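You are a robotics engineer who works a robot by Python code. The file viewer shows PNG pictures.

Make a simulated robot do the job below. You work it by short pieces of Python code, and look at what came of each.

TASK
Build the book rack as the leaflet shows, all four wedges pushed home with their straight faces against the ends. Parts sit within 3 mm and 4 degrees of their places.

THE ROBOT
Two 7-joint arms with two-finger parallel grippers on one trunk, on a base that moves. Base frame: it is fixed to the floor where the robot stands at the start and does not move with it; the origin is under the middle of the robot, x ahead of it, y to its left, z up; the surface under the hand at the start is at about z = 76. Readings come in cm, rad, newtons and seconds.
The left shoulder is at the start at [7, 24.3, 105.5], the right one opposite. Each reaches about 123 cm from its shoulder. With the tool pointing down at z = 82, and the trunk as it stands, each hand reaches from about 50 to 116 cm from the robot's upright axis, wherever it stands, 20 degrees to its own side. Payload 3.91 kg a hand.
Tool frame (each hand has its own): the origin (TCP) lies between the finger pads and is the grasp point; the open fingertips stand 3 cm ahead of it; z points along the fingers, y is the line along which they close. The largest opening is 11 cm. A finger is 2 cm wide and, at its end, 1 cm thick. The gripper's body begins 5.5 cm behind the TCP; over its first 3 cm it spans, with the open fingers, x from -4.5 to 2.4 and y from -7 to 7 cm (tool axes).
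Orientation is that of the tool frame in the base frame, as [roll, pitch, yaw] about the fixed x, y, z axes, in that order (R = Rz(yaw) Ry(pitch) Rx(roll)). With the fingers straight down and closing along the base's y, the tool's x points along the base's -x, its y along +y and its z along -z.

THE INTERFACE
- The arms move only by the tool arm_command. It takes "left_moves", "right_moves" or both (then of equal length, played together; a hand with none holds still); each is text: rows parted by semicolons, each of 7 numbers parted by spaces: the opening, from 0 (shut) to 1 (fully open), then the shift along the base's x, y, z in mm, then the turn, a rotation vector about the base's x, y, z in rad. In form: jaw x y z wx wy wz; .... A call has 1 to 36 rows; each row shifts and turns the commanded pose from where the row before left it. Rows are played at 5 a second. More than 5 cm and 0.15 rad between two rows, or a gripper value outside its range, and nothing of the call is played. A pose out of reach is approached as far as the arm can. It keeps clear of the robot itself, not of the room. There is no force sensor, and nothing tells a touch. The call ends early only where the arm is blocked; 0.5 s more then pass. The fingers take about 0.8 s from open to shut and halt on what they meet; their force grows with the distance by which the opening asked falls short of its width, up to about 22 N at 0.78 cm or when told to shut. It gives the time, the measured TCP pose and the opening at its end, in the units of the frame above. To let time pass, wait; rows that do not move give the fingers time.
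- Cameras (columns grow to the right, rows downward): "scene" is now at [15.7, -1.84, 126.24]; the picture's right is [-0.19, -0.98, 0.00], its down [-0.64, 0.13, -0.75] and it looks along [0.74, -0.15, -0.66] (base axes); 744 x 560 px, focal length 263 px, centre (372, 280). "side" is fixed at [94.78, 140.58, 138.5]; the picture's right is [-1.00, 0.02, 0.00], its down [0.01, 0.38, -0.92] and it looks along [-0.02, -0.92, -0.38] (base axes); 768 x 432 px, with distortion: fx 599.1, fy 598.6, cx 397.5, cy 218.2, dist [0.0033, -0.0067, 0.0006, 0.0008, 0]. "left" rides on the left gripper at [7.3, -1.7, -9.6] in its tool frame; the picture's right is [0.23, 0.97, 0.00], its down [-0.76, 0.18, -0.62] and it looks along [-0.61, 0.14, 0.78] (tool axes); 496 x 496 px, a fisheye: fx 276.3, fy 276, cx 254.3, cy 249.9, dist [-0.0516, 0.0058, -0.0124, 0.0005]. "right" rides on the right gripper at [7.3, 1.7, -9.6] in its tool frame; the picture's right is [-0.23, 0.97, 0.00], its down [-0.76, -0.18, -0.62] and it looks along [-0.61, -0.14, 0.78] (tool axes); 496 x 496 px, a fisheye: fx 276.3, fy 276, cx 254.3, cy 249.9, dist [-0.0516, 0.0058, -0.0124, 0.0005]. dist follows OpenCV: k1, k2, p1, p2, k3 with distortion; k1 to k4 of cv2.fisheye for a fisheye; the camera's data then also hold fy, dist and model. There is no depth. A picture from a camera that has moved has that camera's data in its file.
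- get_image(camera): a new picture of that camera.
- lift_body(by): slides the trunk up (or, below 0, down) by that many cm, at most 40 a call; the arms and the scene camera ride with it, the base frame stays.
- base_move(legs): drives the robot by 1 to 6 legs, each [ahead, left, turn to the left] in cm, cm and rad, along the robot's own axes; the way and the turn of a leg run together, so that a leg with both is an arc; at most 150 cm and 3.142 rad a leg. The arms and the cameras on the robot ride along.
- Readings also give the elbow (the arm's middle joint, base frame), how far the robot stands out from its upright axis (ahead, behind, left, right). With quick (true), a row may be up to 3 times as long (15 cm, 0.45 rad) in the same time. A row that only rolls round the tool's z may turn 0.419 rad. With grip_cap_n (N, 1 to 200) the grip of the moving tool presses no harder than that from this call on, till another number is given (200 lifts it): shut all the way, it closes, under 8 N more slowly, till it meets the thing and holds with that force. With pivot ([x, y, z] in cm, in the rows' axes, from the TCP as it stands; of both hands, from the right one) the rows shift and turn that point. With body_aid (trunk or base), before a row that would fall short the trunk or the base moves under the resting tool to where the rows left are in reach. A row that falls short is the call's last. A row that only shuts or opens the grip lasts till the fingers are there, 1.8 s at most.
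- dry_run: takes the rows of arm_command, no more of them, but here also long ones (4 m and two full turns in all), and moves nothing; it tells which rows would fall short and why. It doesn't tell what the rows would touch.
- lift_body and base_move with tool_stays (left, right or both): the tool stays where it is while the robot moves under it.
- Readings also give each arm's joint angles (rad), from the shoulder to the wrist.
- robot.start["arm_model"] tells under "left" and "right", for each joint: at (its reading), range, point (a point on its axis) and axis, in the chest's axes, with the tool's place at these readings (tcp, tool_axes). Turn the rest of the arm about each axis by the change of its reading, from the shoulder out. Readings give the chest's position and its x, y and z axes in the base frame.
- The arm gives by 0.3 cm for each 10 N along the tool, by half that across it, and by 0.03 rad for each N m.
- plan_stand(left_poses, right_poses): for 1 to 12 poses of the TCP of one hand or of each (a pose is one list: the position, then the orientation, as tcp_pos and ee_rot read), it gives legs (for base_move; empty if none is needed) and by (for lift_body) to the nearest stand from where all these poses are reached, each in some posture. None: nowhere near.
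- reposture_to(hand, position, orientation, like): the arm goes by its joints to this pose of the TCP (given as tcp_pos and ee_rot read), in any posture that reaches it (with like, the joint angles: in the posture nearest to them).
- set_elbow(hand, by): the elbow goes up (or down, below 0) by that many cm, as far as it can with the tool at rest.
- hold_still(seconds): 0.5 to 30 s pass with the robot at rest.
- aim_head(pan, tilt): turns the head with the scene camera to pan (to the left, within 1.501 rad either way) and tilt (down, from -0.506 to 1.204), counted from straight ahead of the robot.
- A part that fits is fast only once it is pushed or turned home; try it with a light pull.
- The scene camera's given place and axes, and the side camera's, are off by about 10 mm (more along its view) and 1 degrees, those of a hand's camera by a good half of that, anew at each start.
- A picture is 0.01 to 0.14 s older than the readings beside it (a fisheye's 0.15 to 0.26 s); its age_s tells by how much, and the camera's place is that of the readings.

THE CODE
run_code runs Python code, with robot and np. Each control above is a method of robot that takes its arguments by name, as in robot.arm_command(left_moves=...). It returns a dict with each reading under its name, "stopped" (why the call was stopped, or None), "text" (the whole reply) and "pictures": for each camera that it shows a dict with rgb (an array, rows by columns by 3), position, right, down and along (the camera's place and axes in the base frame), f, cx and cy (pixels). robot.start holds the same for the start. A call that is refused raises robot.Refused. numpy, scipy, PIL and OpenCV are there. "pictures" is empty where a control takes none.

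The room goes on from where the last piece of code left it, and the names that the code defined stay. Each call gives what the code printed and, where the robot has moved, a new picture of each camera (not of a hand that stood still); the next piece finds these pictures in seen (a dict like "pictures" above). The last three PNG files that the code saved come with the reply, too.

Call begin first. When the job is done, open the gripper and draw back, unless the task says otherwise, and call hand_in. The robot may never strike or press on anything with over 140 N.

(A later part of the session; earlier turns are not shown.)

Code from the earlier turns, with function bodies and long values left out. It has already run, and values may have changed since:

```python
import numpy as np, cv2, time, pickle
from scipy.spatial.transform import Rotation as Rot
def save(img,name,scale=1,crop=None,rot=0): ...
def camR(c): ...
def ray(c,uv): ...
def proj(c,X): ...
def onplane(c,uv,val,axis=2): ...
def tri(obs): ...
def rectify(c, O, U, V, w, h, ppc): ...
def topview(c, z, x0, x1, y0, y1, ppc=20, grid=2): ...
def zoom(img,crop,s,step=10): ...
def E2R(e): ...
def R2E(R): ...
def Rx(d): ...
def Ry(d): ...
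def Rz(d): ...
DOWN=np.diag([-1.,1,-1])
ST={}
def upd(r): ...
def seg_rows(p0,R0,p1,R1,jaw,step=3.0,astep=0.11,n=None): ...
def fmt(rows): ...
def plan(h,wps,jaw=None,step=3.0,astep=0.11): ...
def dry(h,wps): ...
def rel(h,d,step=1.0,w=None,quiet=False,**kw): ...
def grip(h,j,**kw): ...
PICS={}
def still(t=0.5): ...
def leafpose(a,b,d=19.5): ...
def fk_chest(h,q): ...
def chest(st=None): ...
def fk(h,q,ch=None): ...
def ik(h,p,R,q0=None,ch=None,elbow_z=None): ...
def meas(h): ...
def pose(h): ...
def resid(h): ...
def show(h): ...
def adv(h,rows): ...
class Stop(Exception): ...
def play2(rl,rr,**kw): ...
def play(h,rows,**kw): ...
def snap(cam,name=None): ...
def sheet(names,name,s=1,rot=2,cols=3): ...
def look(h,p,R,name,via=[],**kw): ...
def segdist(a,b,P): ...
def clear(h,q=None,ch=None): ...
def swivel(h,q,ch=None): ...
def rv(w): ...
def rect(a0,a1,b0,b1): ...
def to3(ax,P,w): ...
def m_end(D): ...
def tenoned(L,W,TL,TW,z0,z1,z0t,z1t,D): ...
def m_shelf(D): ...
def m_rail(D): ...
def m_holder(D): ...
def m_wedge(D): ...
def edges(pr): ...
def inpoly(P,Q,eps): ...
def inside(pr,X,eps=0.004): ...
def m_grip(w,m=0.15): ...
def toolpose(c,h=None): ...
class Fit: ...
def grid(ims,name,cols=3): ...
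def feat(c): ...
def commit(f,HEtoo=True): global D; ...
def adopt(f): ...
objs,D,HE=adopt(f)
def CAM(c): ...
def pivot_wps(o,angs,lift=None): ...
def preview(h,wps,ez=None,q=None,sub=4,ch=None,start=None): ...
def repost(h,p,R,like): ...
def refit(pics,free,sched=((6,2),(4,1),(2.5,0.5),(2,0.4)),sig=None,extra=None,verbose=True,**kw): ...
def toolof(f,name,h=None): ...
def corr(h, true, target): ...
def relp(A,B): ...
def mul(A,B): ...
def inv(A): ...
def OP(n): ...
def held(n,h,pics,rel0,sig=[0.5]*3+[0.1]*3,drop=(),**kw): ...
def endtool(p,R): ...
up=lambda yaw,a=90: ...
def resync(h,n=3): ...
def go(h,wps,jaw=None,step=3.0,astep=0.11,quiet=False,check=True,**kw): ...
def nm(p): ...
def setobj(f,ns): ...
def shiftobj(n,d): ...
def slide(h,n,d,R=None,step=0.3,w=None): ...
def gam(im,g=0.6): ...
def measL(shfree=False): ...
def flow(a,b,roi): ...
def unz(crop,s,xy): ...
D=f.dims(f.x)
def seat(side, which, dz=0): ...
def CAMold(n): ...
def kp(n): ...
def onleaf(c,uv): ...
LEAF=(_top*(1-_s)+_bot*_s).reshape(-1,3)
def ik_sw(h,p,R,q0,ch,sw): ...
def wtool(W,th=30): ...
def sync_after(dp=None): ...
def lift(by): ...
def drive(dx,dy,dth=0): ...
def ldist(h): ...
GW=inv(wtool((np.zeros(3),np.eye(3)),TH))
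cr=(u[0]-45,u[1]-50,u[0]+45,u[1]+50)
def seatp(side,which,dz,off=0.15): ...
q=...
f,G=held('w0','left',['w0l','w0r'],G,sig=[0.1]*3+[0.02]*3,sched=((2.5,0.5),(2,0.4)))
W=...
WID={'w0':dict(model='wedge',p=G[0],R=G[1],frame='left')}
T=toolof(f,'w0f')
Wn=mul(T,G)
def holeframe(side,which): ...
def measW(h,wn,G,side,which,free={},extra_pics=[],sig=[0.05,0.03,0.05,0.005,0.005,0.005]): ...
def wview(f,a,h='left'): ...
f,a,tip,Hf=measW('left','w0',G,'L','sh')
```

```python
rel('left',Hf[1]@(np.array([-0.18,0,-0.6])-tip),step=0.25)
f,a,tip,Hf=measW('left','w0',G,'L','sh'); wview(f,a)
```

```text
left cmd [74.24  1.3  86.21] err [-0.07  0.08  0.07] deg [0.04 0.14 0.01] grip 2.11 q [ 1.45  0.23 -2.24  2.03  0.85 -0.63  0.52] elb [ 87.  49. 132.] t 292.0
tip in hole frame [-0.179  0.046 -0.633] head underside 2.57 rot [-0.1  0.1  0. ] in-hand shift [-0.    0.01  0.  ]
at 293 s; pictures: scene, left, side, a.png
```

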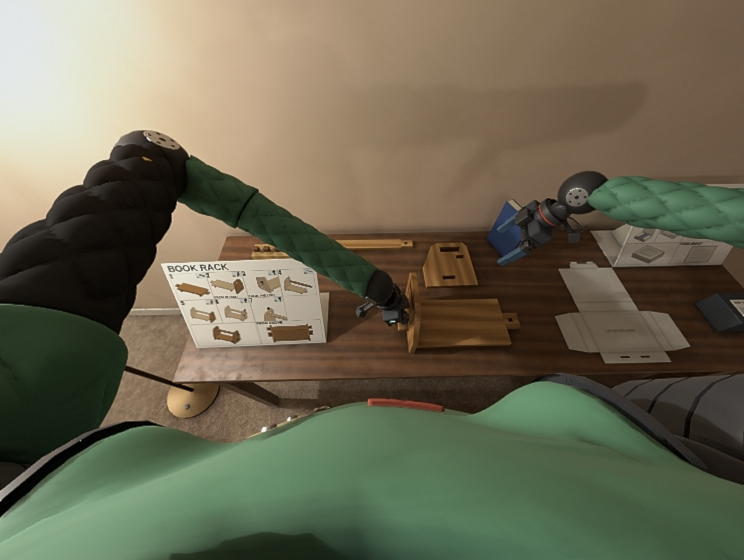

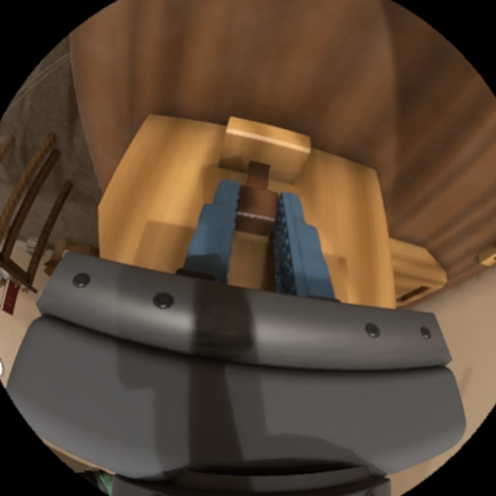

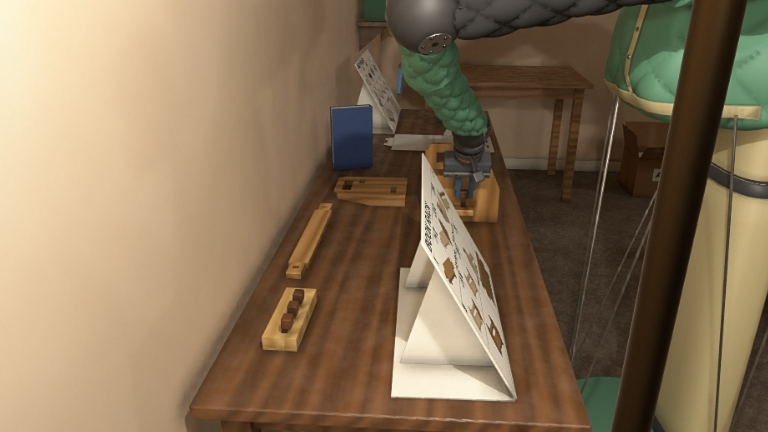

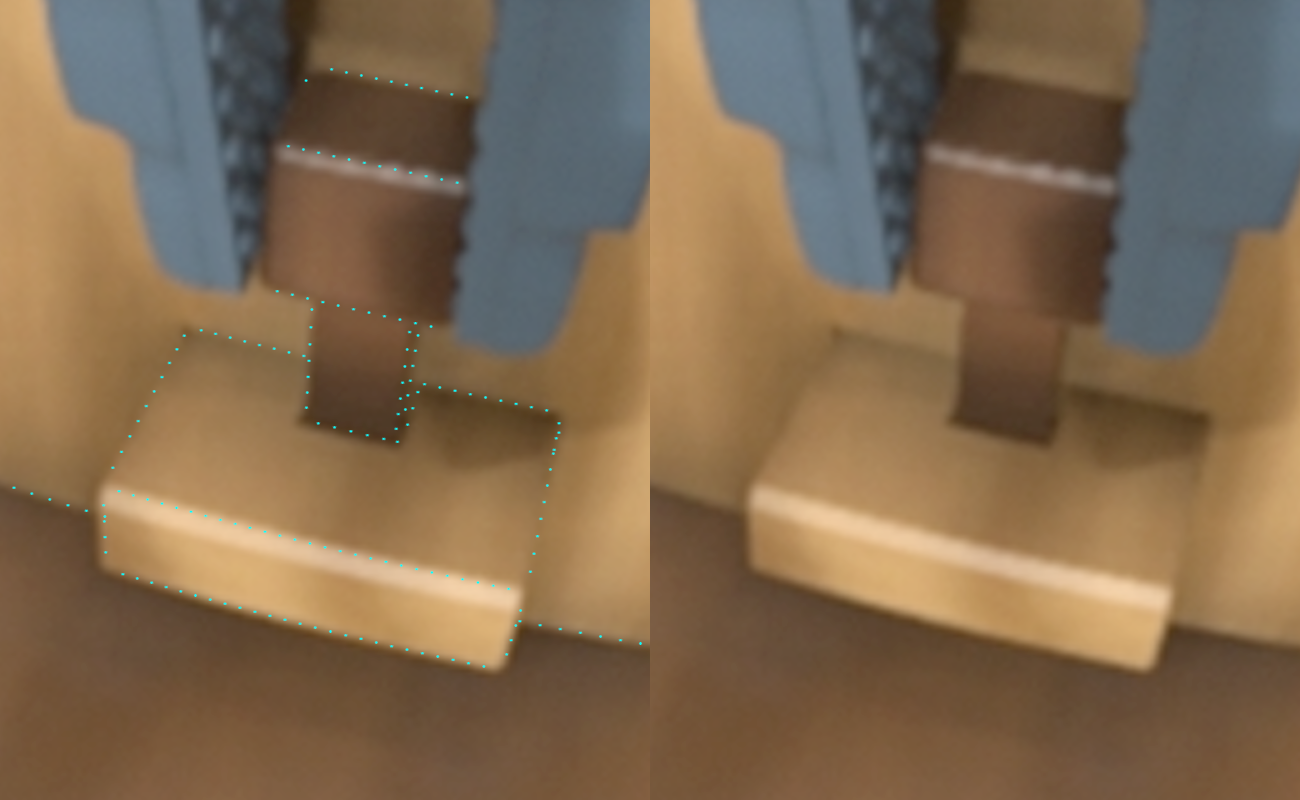

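```python
rel('left',Hf[1]@(np.array([-0.06,0.01,-2.0])-tip),step=0.3)
f,a,tip,Hf=measW('left','w0',G,'L','sh')
for i in range(3):
    rel('left',Hf[1]@np.array([0.02 if i==0 else 0,0,-0.35]),step=0.12)
    f,a,tip,Hf=measW('left','w0',G,'L','sh',sig=[0.1,0.03,0.1,0.005,0.02,0.005])
wview(f,a)
```

```text
left cmd [74.19  1.18 84.84] err [-0.1   0.04  0.1 ] deg [0.04 0.14 0.01] grip 2.11 q [ 1.43  0.23 -2.25  2.01  0.83 -0.62  0.51] elb [ 87.  50. 130.] t 294.1
tip in hole frame [-0.085 -0.017 -1.912] head underside 1.29 rot [-0.2  0.   0. ] in-hand shift [ 0.  0. -0.]
left cmd [74.19  1.16 84.49] err [-0.01  0.19  0.26] deg [0.04 0.14 0.01] grip 2.11 q [ 1.43  0.23 -2.25  2.01  0.83 -0.62  0.51] elb [ 87.  49. 130.] t 295.4
tip in hole frame [-0.057 -0.039 -2.254] head underside 0.95 rot [-0.2  0.3  0. ] in-hand shift [ 0.01  0.   -0.01]
left cmd [74.19  1.16 84.14] err [0.05 0.15 0.13] deg [0.03 0.08 0.04] grip 2.11 q [ 1.42  0.23 -2.25  2.    0.82 -0.63  0.51] elb [ 87.  49. 130.] t 296.9
tip in hole frame [-0.057 -0.054 -2.691] head underside 0.51 rot [-0.1  0.3  0. ] in-hand shift [ 0.02  0.   -0.01]
left cmd [74.19  1.16 83.79] err [-0.02  0.1   0.16] deg [ 0.16  0.24 -0.04] grip 2.11 q [ 1.42  0.22 -2.26  2.    0.82 -0.62  0.52] elb [ 87.  49. 130.] t 298.4
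tip in hole frame [-0.082 -0.018 -3.03 ] head underside 0.17 rot [-0.2  0.5 -0. ] in-hand shift [-0.   -0.   -0.01]
at 299 s; pictures: scene, left, side, a.png
```

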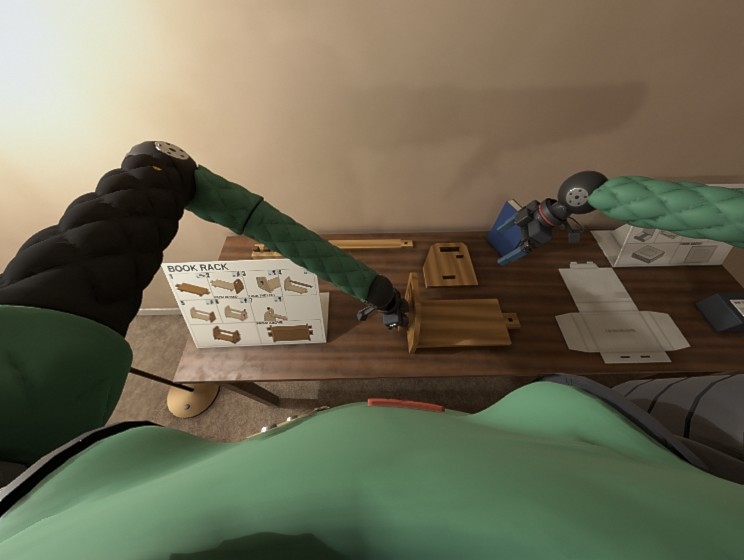

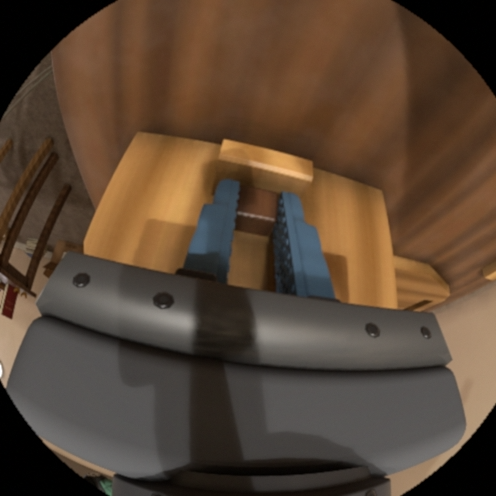

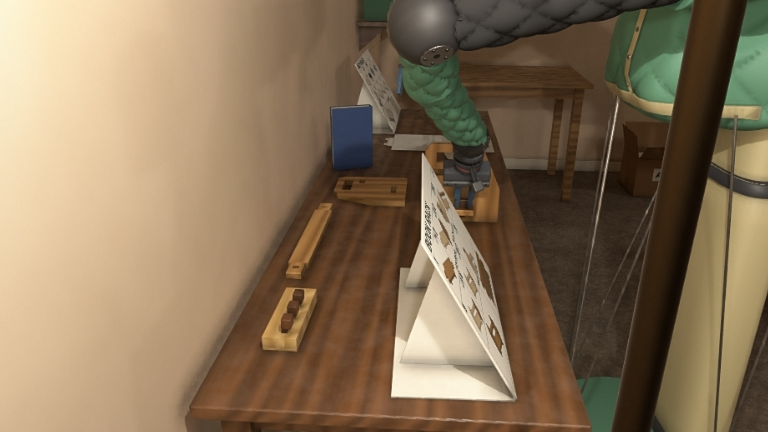

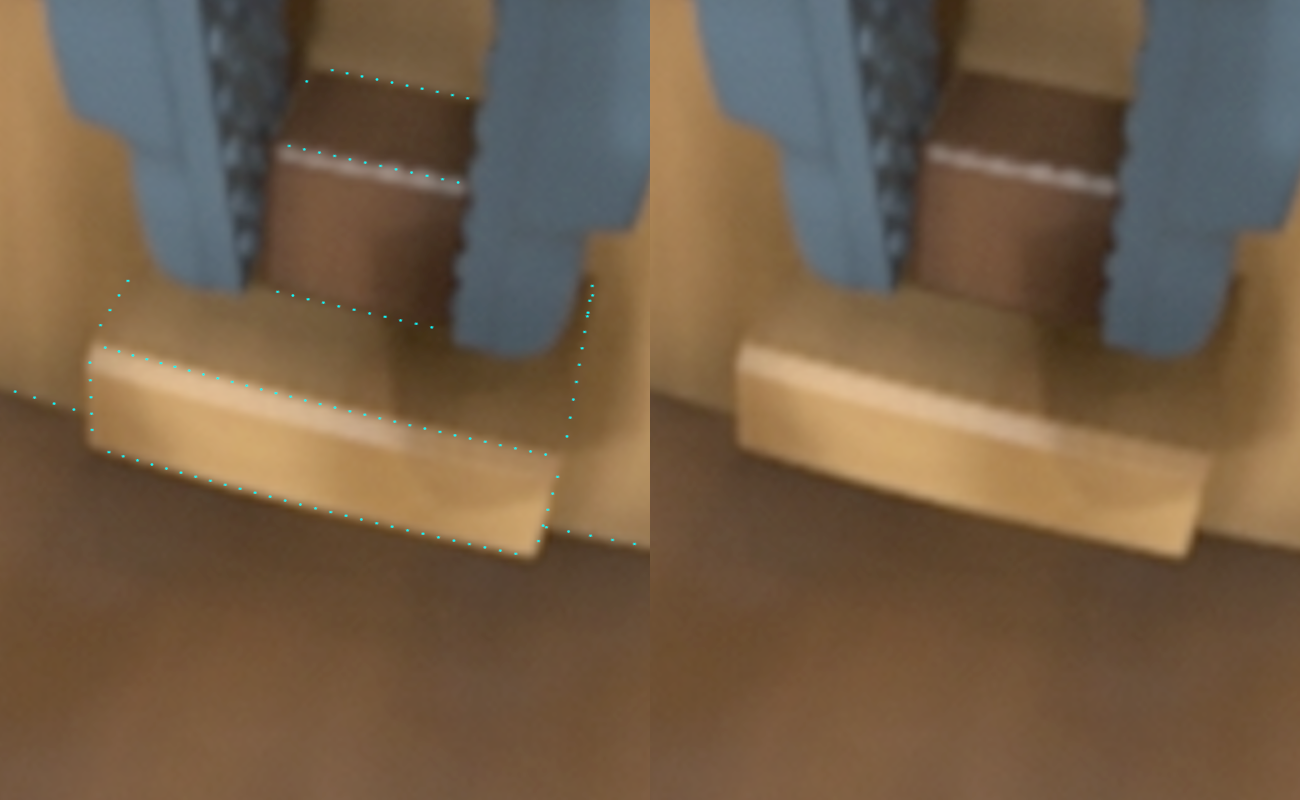

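```python
a0=a
for i in range(4):
    rel('left',[0,0,-0.2],step=0.1)
    f,a,tip,Hf=measW('left','w0',G,'L','sh',sig=[0.1,0.03,0.1,0.005,0.02,0.005])
    print('   tenon flow',flow(a0,a,(215,130,325,175)),'head flow',flow(a0,a,(243,200,272,240)))
wview(f,a)
```

```text
left cmd [74.19  1.16 83.59] err [-0.05  0.11  0.14] deg [0.04 0.14 0.01] grip 2.11 q [ 1.42  0.22 -2.25  1.99  0.82 -0.62  0.52] elb [ 87.  49. 129.] t 299.8
tip in hole frame [-0.085 -0.033 -3.23 ] head underside -0.03 rot [-0.2  0.4  0. ] in-hand shift [-0.01 -0.   -0.  ]
   tenon flow (array([-0.21,  2.56]), 0.996) head flow (array([-0.24, -0.03]), 0.998)
left cmd [74.19  1.16 83.39] err [-0.05  0.12  0.34] deg [-0.02  0.15 -0.1 ] grip 2.11 q [ 1.41  0.23 -2.25  1.99  0.82 -0.61  0.51] elb [ 87.  49. 129.] t 300.9
tip in hole frame [-0.077 -0.029 -3.232] head underside -0.03 rot [-0.2  0.2 -0. ] in-hand shift [-0.01 -0.   -0.  ]
   tenon flow (array([-0.19,  2.71]), 0.994) head flow (array([-0.37, -0.  ]), 0.996)
left cmd [74.19  1.16 83.19] err [-0.04  0.13  0.53] deg [-0.08  0.15 -0.1 ] grip 2.11 q [ 1.41  0.23 -2.25  1.99  0.82 -0.61  0.51] elb [ 87.  49. 129.] t 302.1
tip in hole frame [-0.066 -0.026 -3.236] head underside -0.04 rot [-0.2  0.2 -0.1] in-hand shift [-0. -0. -0.]
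   tenon flow (array([-0.24,  2.77]), 0.993) head flow (array([-0.49, -0.02]), 0.992)
left cmd [74.19  1.16 82.99] err [-0.05  0.14  0.71] deg [-0.25  0.1  -0.02] grip 2.07 q [ 1.41  0.23 -2.25  1.99  0.81 -0.61  0.51] elb [ 87.  49. 129.] t 303.2
tip in hole frame [-0.012 -0.028 -3.253] head underside -0.05 rot [-0.1 -0.  -0. ] in-hand shift [0.03 0.   0.03]
   tenon flow (array([-0.09,  3.45]), 0.989) head flow (array([-0.84,  0.95]), 0.962)
at 304 s; pictures: scene, side, a.png
```

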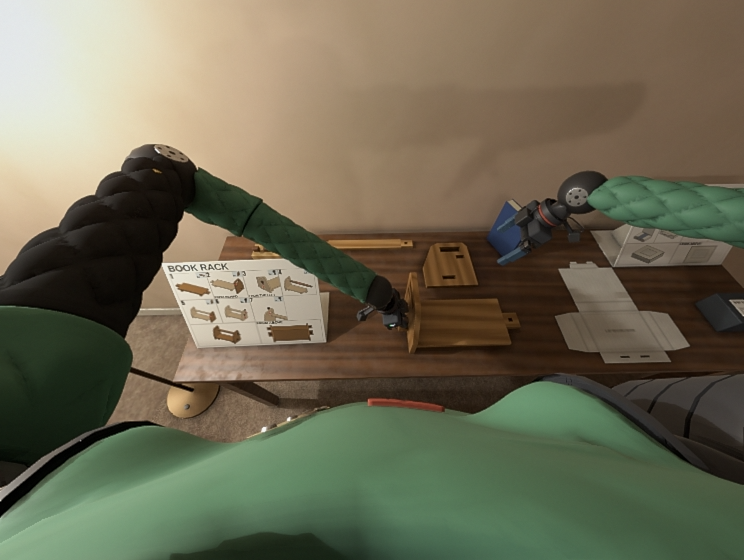

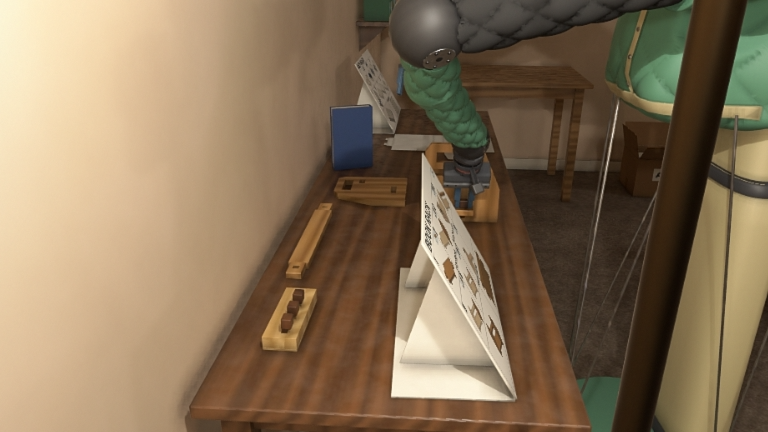

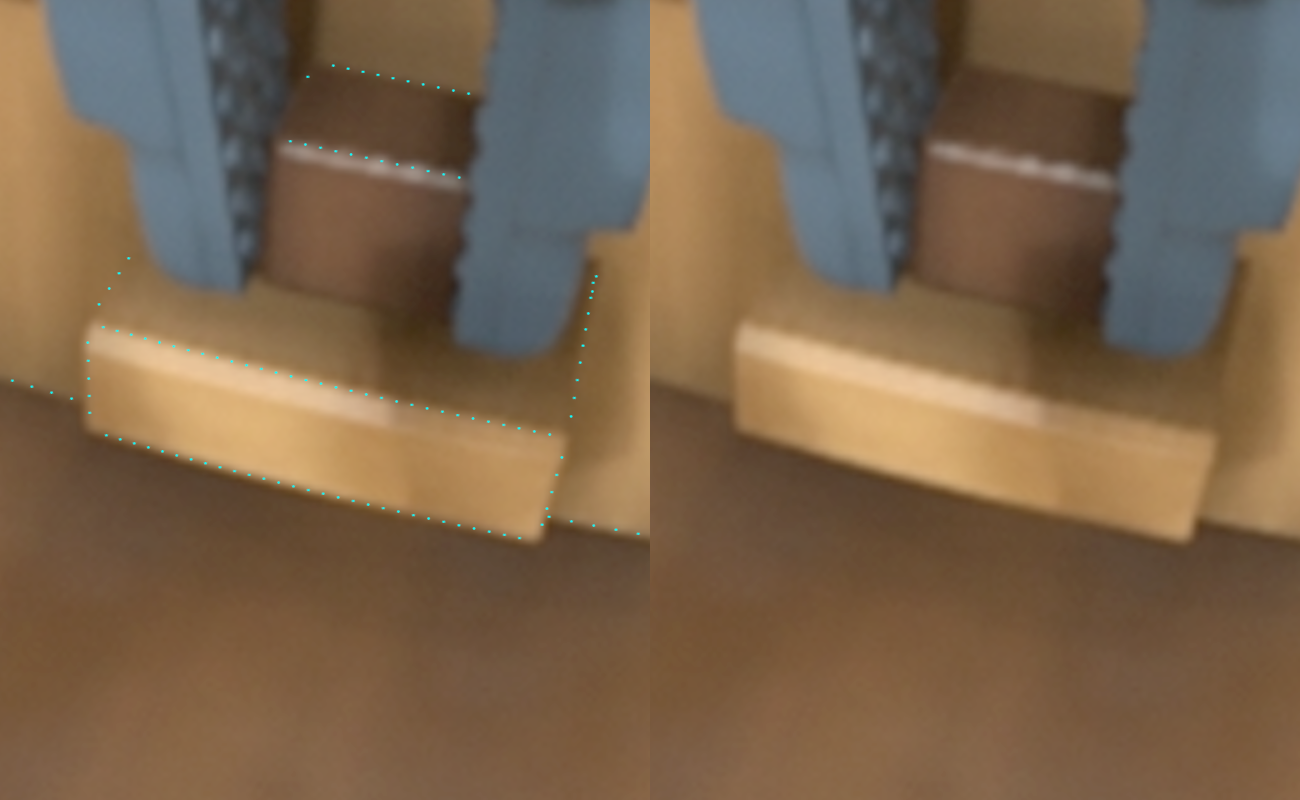

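```python
rel('left',[0,0,0.58],step=0.2); grip('left',0,grip_cap_n=3); still(0.6); snap('left','pull0')
for i in range(2):
    rel('left',[0,0,0.2],step=0.1); still(0.6); snap('left','pull%d'%(i+1))
    print('   tenon flow',flow('pull0','pull%d'%(i+1),(215,135,325,178)),'head flow',flow('pull0','pull%d'%(i+1),(243,200,272,240)),'plate corner',flow('pull0','pull%d'%(i+1),(120,120,160,160)))
grid([gam(np.rot90(zoom(PICS[n]['rgb'],(200,120,330,250),4,0),2),0.7) for n in('pull0','pull1','pull2')],'a.png',3)
```

```text
left cmd [74.19  1.16 83.57] err [0.13 0.08 0.09] deg [-0.08  0.2  -0.01] grip 2.11 q [ 1.41  0.23 -2.25  1.99  0.82 -0.61  0.51] elb [ 87.  49. 129.] t 304.6
left cmd [74.19  1.16 83.57] err [0.15 0.13 0.09] deg [-0.07  0.3  -0.06] grip 2.15 q [ 1.41  0.23 -2.25  1.99  0.82 -0.61  0.51] elb [ 87.  49. 129.] t 305.2
left cmd [74.19  1.16 83.77] err [-0.09  0.2  -0.03] deg [ 0.21  0.18 -0.01] grip 2.15 q [ 1.42  0.22 -2.25  1.99  0.83 -0.62  0.51] elb [ 87.  49. 130.] t 306.7
   tenon flow (array([ 0.27, -3.14]), 0.994) head flow (array([ 0.15, -0.03]), 0.994) plate corner (array([ 0.82, -2.05]), 0.999)
left cmd [74.19  1.16 83.97] err [ 0.04  0.07 -0.03] deg [-0.02  0.2  -0.13] grip 2.15 q [ 1.42  0.23 -2.25  2.    0.82 -0.62  0.51] elb [ 87.  49. 130.] t 308.1
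   tenon flow (array([ 0.75, -4.74]), 0.99) head flow (array([ 0.08, -0.05]), 0.995) plate corner (array([ 2.02, -3.39]), 0.999)
at 309 s; pictures: scene, left, side, a.png
```

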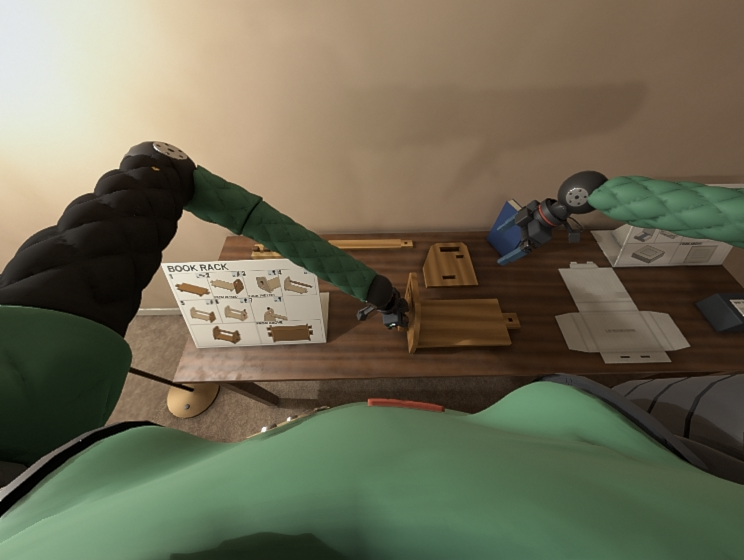

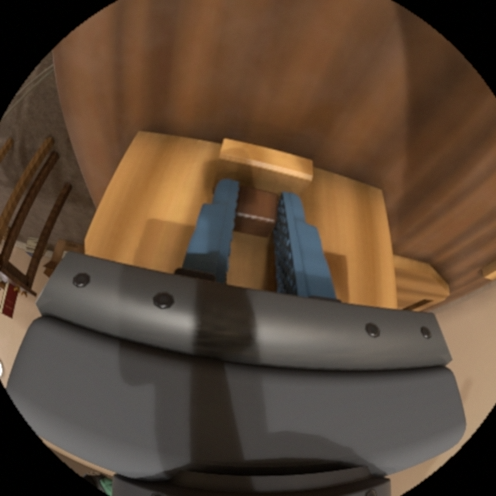

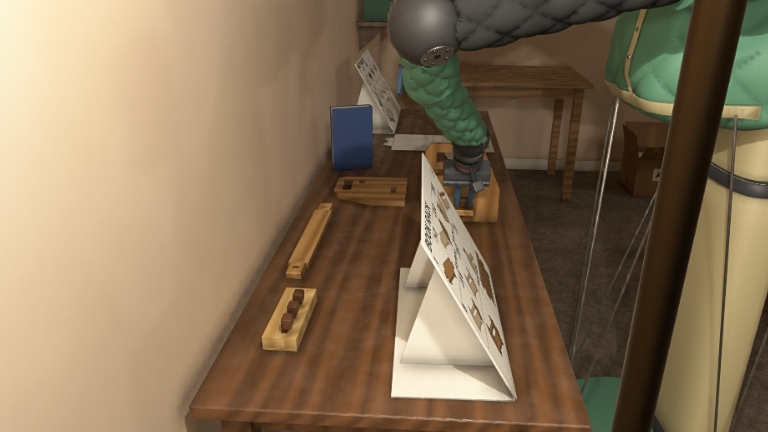

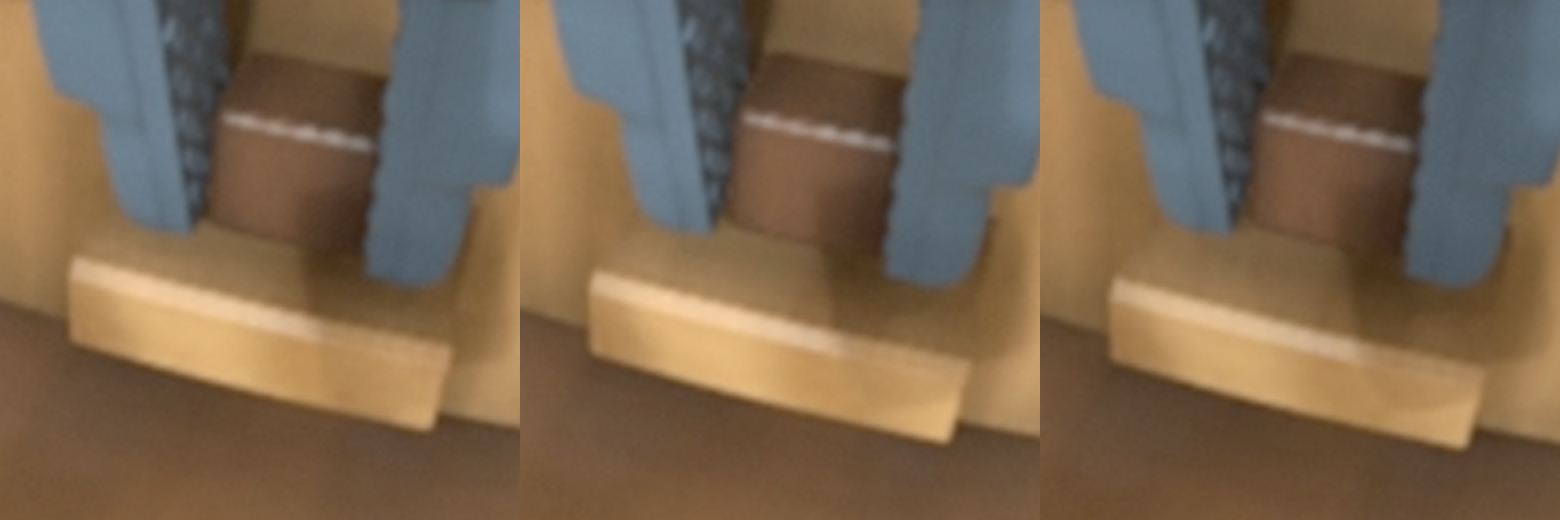

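```python
grip('left',0,grip_cap_n=200)
rel('left',[0,0,-0.95],step=0.15); f,a,tip,Hf=measW('left','w0',G,'L','sh',sig=[0.1,0.03,0.1,0.005,0.02,0.005])
rel('left',[0,0,0.45],step=0.2); grip('left',4/11)
rel('left',Hf[1]@[-3,0,4],step=1.2); grip('left',1)
objs['w0']['p'],objs['w0']['R']=seatp('L','sh',0,0); objs['w0']['pics']=None
still(0.6); snap('left','w0g')
Rf=Rz(-15)@Ry(-58)@DOWN
W=[([70,9,92],Rz(-55)@Ry(-35)@DOWN),([66,9,86],Rz(-20)@Ry(-55)@DOWN),([67,7.5,82.6],Rf)]
preview('left',[pose('left')]+W,128); dry('left',W)
```

```text
left cmd [74.19  1.16 83.97] err [0.04 0.18 0.04] deg [0.1  0.19 0.1 ] grip 2.11 q [ 1.42  0.23 -2.25  2.    0.83 -0.61  0.51] elb [ 87.  49. 130.] t 309.2
left cmd [74.19  1.16 83.02] err [0.09 0.19 0.6 ] deg [-0.13  0.31 -0.18] grip 2.11 q [ 1.41  0.23 -2.25  1.99  0.82 -0.61  0.5 ] elb [ 87.  49. 129.] t 311.0
tip in hole frame [-0.039  0.022 -3.246] head underside -0.05 rot [-0.3  0.1 -0.2] in-hand shift [0.04 0.   0.05]
left cmd [74.19  1.16 83.47] err [0.09 0.18 0.16] deg [-0.02  0.2  -0.13] grip 2.08 q [ 1.41  0.23 -2.25  1.99  0.83 -0.61  0.5 ] elb [ 87.  49. 129.] t 312.4
left cmd [74.19  1.16 83.47] err [-0.    0.09  0.11] deg [-0.01  0.25 -0.15] grip 3.99 q [ 1.41  0.23 -2.25  1.99  0.83 -0.61  0.5 ] elb [ 87.  49. 129.] t 313.0
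left cmd [74.44  4.15 87.47] err [-0.03 -0.06  0.06] deg [-0.02  0.2  -0.01] grip 4.0 q [ 1.49  0.28 -2.26  2.08  0.85 -0.61  0.5 ] elb [ 87.  52. 133.] t 314.6
left cmd [74.44  4.15 87.47] err [-0.03 -0.1   0.01] deg [ 0.04  0.14 -0.05] grip 10.99 q [ 1.49  0.28 -2.26  2.08  0.85 -0.62  0.5 ] elb [ 87.  52. 133.] t 315.8
[74.4  4.2 87.5] err 0.00 [ 1.37  0.36 -2.14  2.06  0.91 -0.71  0.34] elb [ 85.  55. 128.] wr [ 75.  12. 105.] leaf 5.5 8.7 book 48.5 39.3
[70.  9. 92.] err 0.00 [ 1.37  0.43 -2.22  2.32  0.24 -1.01  1.43] elb [ 84.  59. 128.] wr [ 64.  18. 108.] leaf 13.6 11.2 book 58.9 45.0
[66.  9. 86.] err 0.00 [ 1.34 -0.01 -2.57  2.23 -0.02 -1.74  2.42] elb [ 87.  36. 125.] wr [51. 14. 97.] leaf 11.0 11.9 book 61.7 46.8
[67.   7.5 82.6] err 0.01 [ 1.28 -0.05 -2.57  2.12  0.   -1.79  2.47] elb [ 85.  34. 122.] wr [51. 12. 93.] leaf 8.8 12.5 book 59.5 45.1
14 rows: every row is in reach
at 316 s; pictures: scene, left, side
```

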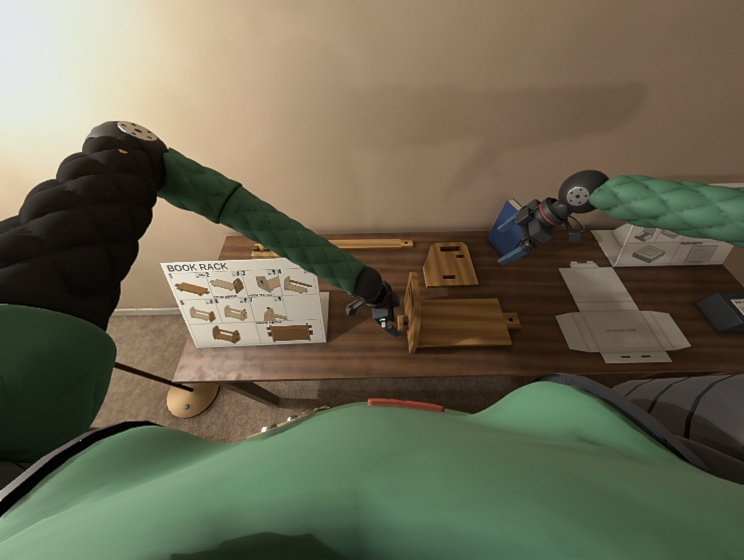

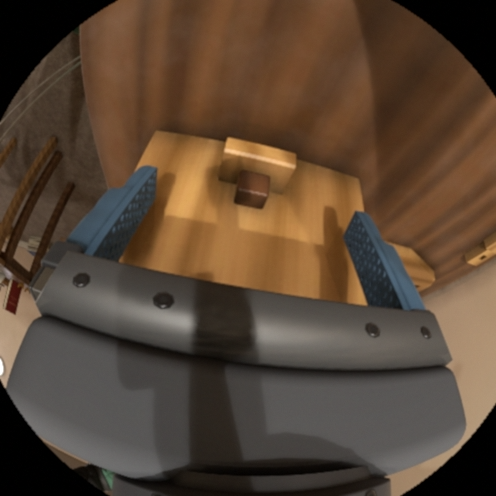

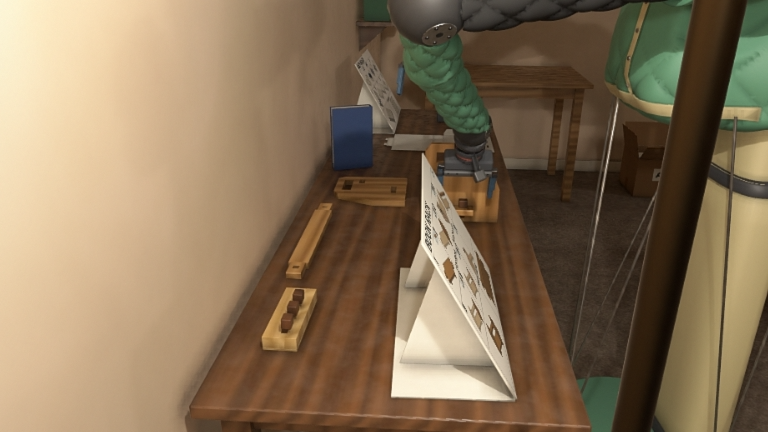

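```python
Rf=Rz(-58)@Ry(-58)@DOWN
W=[([71,8,88],Rz(-65)@Ry(-40)@DOWN),([70.5,7.5,83.2],Rf)]
preview('left',[pose('left')]+W,124)
go('left',W,step=1.5,astep=0.07); print(ldist('left')); still(0.6); snap('left','w0h')
f=refit(['w0g','w0h'],{'w0':[0.2,0.2,0.2,0.02,0.02,0.02],'e2':[0.05,0.05,0,0.01,0,0.005]},sp=0.15,sr=0.15)
print(relp(seatp('L','sh',0,0),f.opose('w0',f.x)),relp(OP('sh'),f.opose('e2',f.x)))
u=proj(f.cam(PICS['w0h'],f.x),objs['w0']['p']+[0,0.8,-2])[0].astype(int); cr=(u[0]-55,u[1]-45,u[0]+55,u[1]+45)
grid([gam(f.draw('w0h',7,cr,2),0.7),gam(np.rot90(zoom(PICS['w0h']['rgb'],cr,7,0),2),0.7)],'a.png',2)
```

```text
[74.4  4.2 87.5] err 0.00 [ 1.28  0.41 -2.04  2.06  0.92 -0.79  0.25] elb [ 83.  58. 124.] wr [ 75.  12. 105.] leaf 5.2 8.7 book 48.5 39.3
[71.  8. 88.] err 0.00 [ 1.28  0.48 -2.2   2.23  0.13 -0.81  1.26] elb [ 81.  62. 124.] wr [ 66.  19. 103.] leaf 10.7 8.9 book 58.3 43.5
[70.5  7.5 83.2] err 0.00 [ 1.31  0.32 -2.49  2.13 -0.56 -1.    1.97] elb [ 84.  54. 124.] wr [62. 21. 93.] leaf 8.5 7.6 book 61.8 42.6
left cmd [70.5  7.5 83.2] err [-0.07  0.09 -0.06] deg [-0.13  0.12  0.28] grip 10.99 q [ 0.74  0.66 -1.81  2.14 -0.34 -0.71  1.19] elb [ 64.  70. 106.] t 320.7
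(np.float64(17.1), -17)
fit: n=419 med=0.23 px
(array([-0.151,  0.036,  0.046]), array([-0.216,  0.54 ,  0.239])) (array([ 0.489, 15.878,  0.017]), array([ 0.197,  0.053, -0.192]))
at 321 s; pictures: scene, left, side, a.png
```

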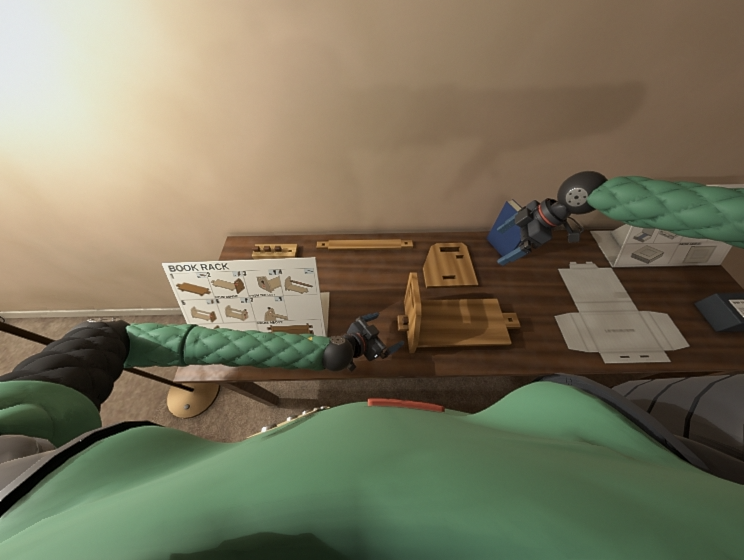

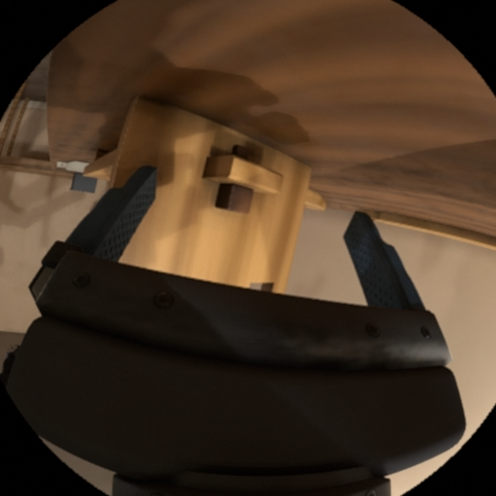

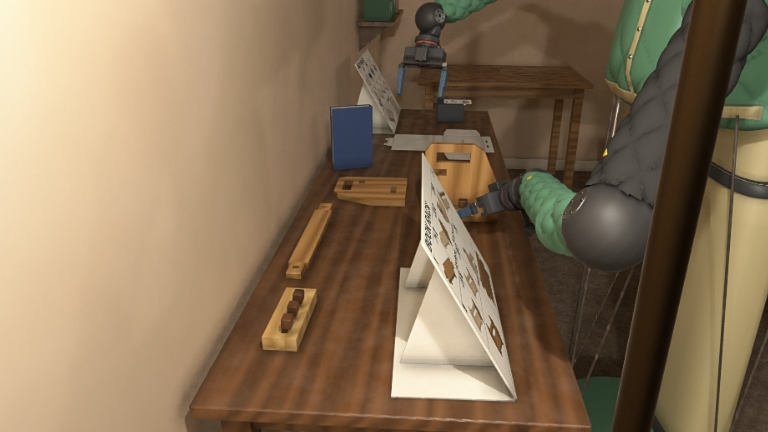

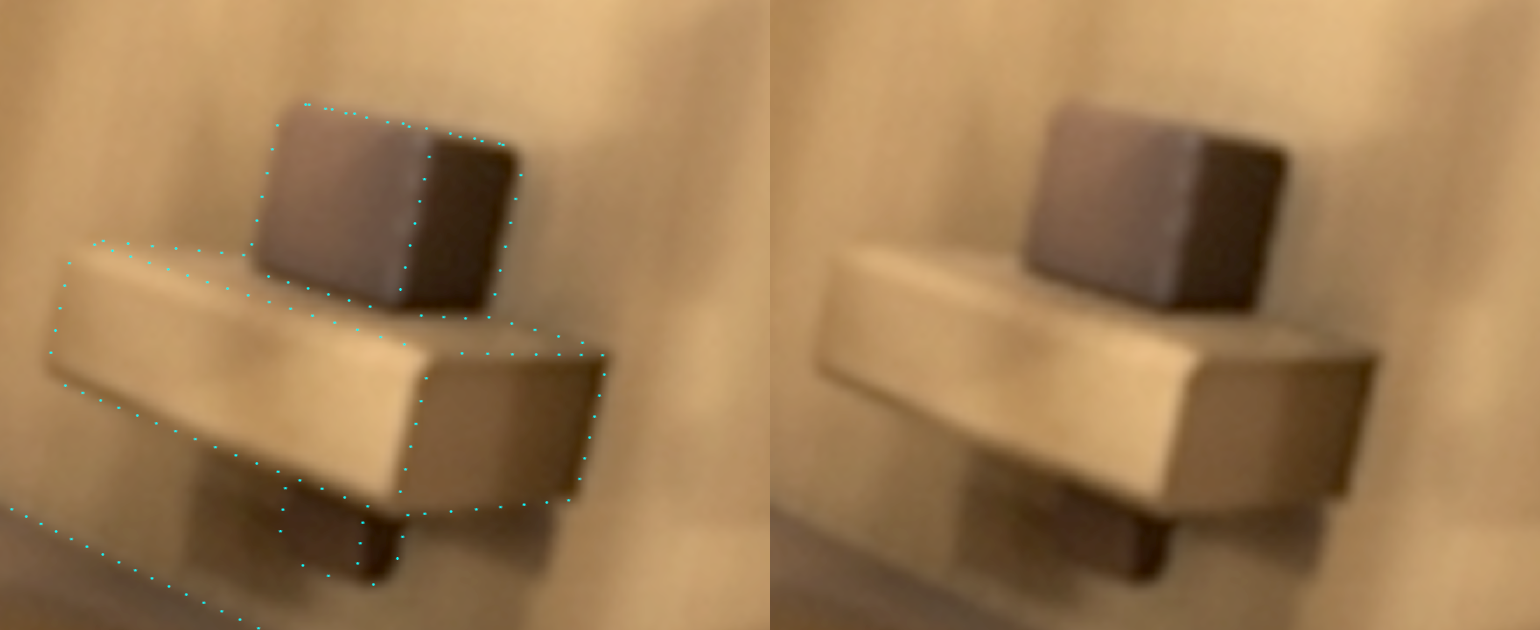

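```python
setobj(f,['w0','e2'])
rel('left',[0,0,9],step=2); upd(robot.set_elbow(hand='left',by=18)); show('left'); print(ldist('left'))
grip('left',0)
Hf=holeframe('L','sh'); Rp=Hf[1]@Ry(-28)@DOWN
def presspose(Hf,dz,th=28,far=-0.4):
    R=Ry(-th)@DOWN; zc=D['wz']+(abs(-1.8-far))*np.tan(np.radians(th))   # far corner height when the tip face meets the head's outer edge
    return mul(Hf,(np.array([far,0,zc+dz])-3*R[:,2]+R[:,0],R))
pp=presspose(Hf,6)
go('left',[(pp[0]+Hf[1]@[-3,0,2],Rz(15)@Rp)],step=1.5,astep=0.07); print(ldist('left'))
go('left',[presspose(Hf,1.0)],step=1.2,astep=0.05); print(ldist('left')); still(0.6); snap('left','p0')
f=refit(['p0'],{},sp=0.15,sr=0.15); T=toolof(f,'p0'); print(relp(presspose(Hf,0),T))
grid([gam(f.draw('p0',4,(170,90,350,260),2),0.7)],'a.png',1)
```

```text
left cmd [70.5  7.5 92.2] err [ 0.05 -0.01  0.18] deg [-0.05  0.21  0.24] grip 10.99 q [ 0.85  0.67 -1.82  2.3  -0.2  -0.83  1.14] elb [ 67.  71. 110.] t 322.9
left cmd [70.5  7.5 92.2] err [0.06 0.04 0.16] deg [-0.22  0.17  0.25] grip 10.99 q [ 1.36  0.41 -2.37  2.3  -0.42 -1.    1.8 ] elb [ 84.  59. 127.] t 325.1
(np.float64(18.3), 18)
left cmd [70.5  7.5 92.2] err [ 0.02 -0.06  0.18] deg [ 0.03  0.08 -0.15] grip 0.0 q [ 1.37  0.41 -2.37  2.3  -0.41 -1.    1.79] elb [ 84.  59. 127.] t 326.2
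left cmd [74.48  4.47 93.21] err [0.17 0.18 0.02] deg [-0.06  0.22  0.13] grip 0.0 q [ 1.71  0.18 -2.4   2.19  0.51 -0.56  1.23] elb [ 88.  47. 145.] t 328.9
(np.float64(17.2), 36)
left cmd [74.24  1.48 86.21] err [ 0.05 -0.05  0.16] deg [ 0.24  0.36 -0.01] grip 0.0 q [ 1.65  0.05 -2.48  2.03  0.48 -0.37  1.06] elb [ 89.  40. 141.] t 330.9
(np.float64(13.8), 41)
fit: n=217 med=0.17 px
(array([-0.329,  0.057, -0.944]), array([ 0.172,  0.111, -0.237]))
at 332 s; pictures: scene, left, side, a.png
```

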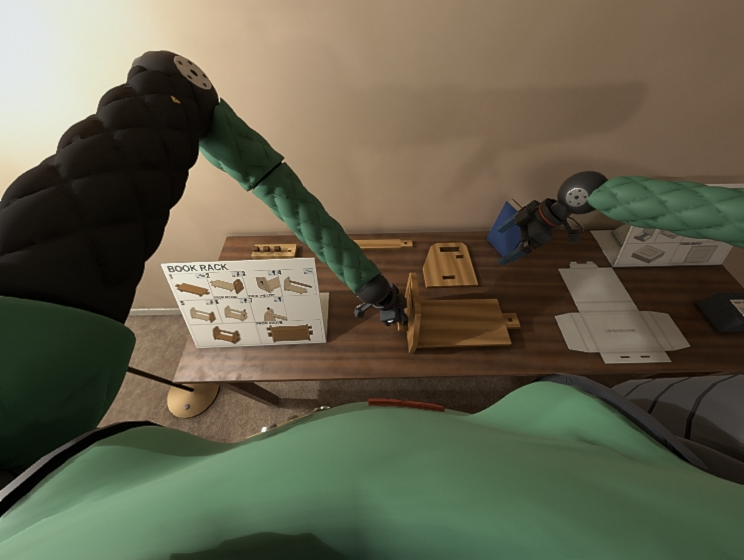

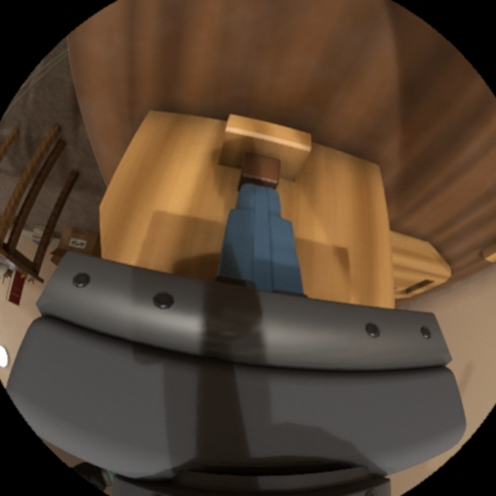

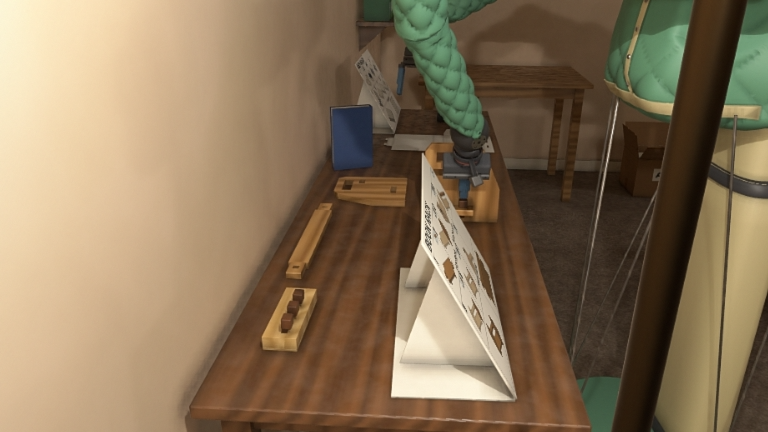

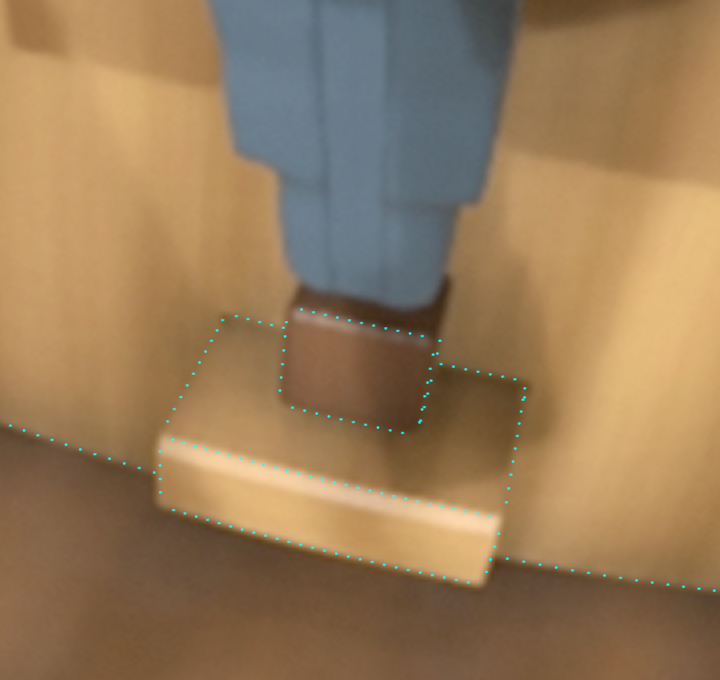

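```python
go('left',[corr('left',T,presspose(Hf,0))],step=0.3)
for i in range(3):
    rel('left',[0,0,-0.4],step=0.15)
still(1.0); snap('left','p1')
rel('left',[0,0,2.2],step=0.4)
grip('left',3.4/11); still(0.6); snap('left','p2')
f=refit(['p2'],{'w0':[0.1,0.1,0.1,0.01,0.01,0.01]},sp=0.15,sr=0.15); T=toolof(f,'p2'); setobj(f,['w0']); print(relp(seatp('L','sh',0,0),OP('w0')))
g=wtool((OP('w0')[0]+Hf[1]@[-0.2,0,0.35],Hf[1]),28)
go('left',[corr('left',T,g)],step=0.6); grip('left',0,grip_cap_n=2); still(0.6); snap('left','pull0')
for i in range(2):
    rel('left',[0,0,0.2],step=0.1); still(0.6); snap('left','pull%d'%(i+1))
    print('   tenon flow',flow('pull0','pull%d'%(i+1),(215,130,325,172)),'head flow',flow('pull0','pull%d'%(i+1),(243,195,272,235)))
grid([gam(np.rot90(zoom(PICS[n]['rgb'],(200,120,330,250),3.5,0),2),0.7) for n in('p1','pull0','pull1','pull2')],'a.png',4)
```

```text
left cmd [74.17  1.33 85.22] err [ 0.11 -0.   -0.04] deg [-0.25  0.05  0.21] grip 0.0 q [ 1.62  0.06 -2.48  2.02  0.46 -0.38  1.06] elb [ 89.  40. 140.] t 332.6
left cmd [74.17  1.33 84.82] err [0.11 0.04 0.33] deg [-0.46  0.28  0.21] grip 0.0 q [ 1.62  0.06 -2.48  2.02  0.46 -0.38  1.05] elb [ 89.  41. 140.] t 333.4
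left cmd [74.17  1.33 84.42] err [0.06 0.19 0.69] deg [-0.46  0.28  0.21] grip 0.0 q [ 1.62  0.06 -2.48  2.02  0.46 -0.38  1.05] elb [ 89.  41. 140.] t 334.2
left cmd [74.17  1.33 84.02] err [0.06 0.19 1.07] deg [-0.57  0.29  0.21] grip 0.0 q [ 1.62  0.06 -2.48  2.01  0.46 -0.38  1.05] elb [ 89.  41. 140.] t 334.9
left cmd [74.17  1.33 86.22] err [0.09 0.08 0.06] deg [-0.18  0.2   0.25] grip 0.0 q [ 1.65  0.05 -2.48  2.04  0.46 -0.38  1.09] elb [ 89.  40. 141.] t 337.9
left cmd [74.17  1.33 86.22] err [0.11 0.09 0.07] deg [-0.12  0.14  0.33] grip 3.41 q [ 1.65  0.05 -2.48  2.04  0.46 -0.38  1.09] elb [ 89.  40. 142.] t 338.7
fit: n=222 med=0.15 px
(array([-0.156,  0.041,  0.033]), array([-0.146,  0.772,  0.19 ]))
left cmd [74.24  1.38 83.89] err [0.09 0.06 0.11] deg [ 0.06  0.11 -0.07] grip 3.41 q [ 1.62  0.04 -2.5   2.    0.45 -0.37  1.07] elb [ 89.  40. 139.] t 340.7
left cmd [74.24  1.38 83.89] err [0.08 0.09 0.11] deg [-0.11  0.19 -0.1 ] grip 2.2 q [ 1.61  0.04 -2.5   2.    0.45 -0.37  1.07] elb [ 89.  40. 139.] t 342.5
left cmd [74.24  1.38 84.09] err [0.01 0.   0.16] deg [-0.04  0.23 -0.12] grip 2.19 q [ 1.62  0.04 -2.5   2.    0.45 -0.37  1.07] elb [ 89.  40. 140.] t 343.8
   tenon flow (array([ 0.05, -4.86]), 0.996) head flow (array([ 0.31, -0.51]), 0.99)
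left cmd [74.24  1.38 84.29] err [ 0.08 -0.03  0.07] deg [-0.11  0.19 -0.21] grip 2.18 q [ 1.62  0.04 -2.49  2.    0.45 -0.37  1.07] elb [ 89.  40. 140.] t 345.1
   tenon flow (array([ 0.15, -7.62]), 0.993) head flow (array([ 0.08, -0.68]), 0.986)
at 346 s; pictures: scene, left, side, a.png
```

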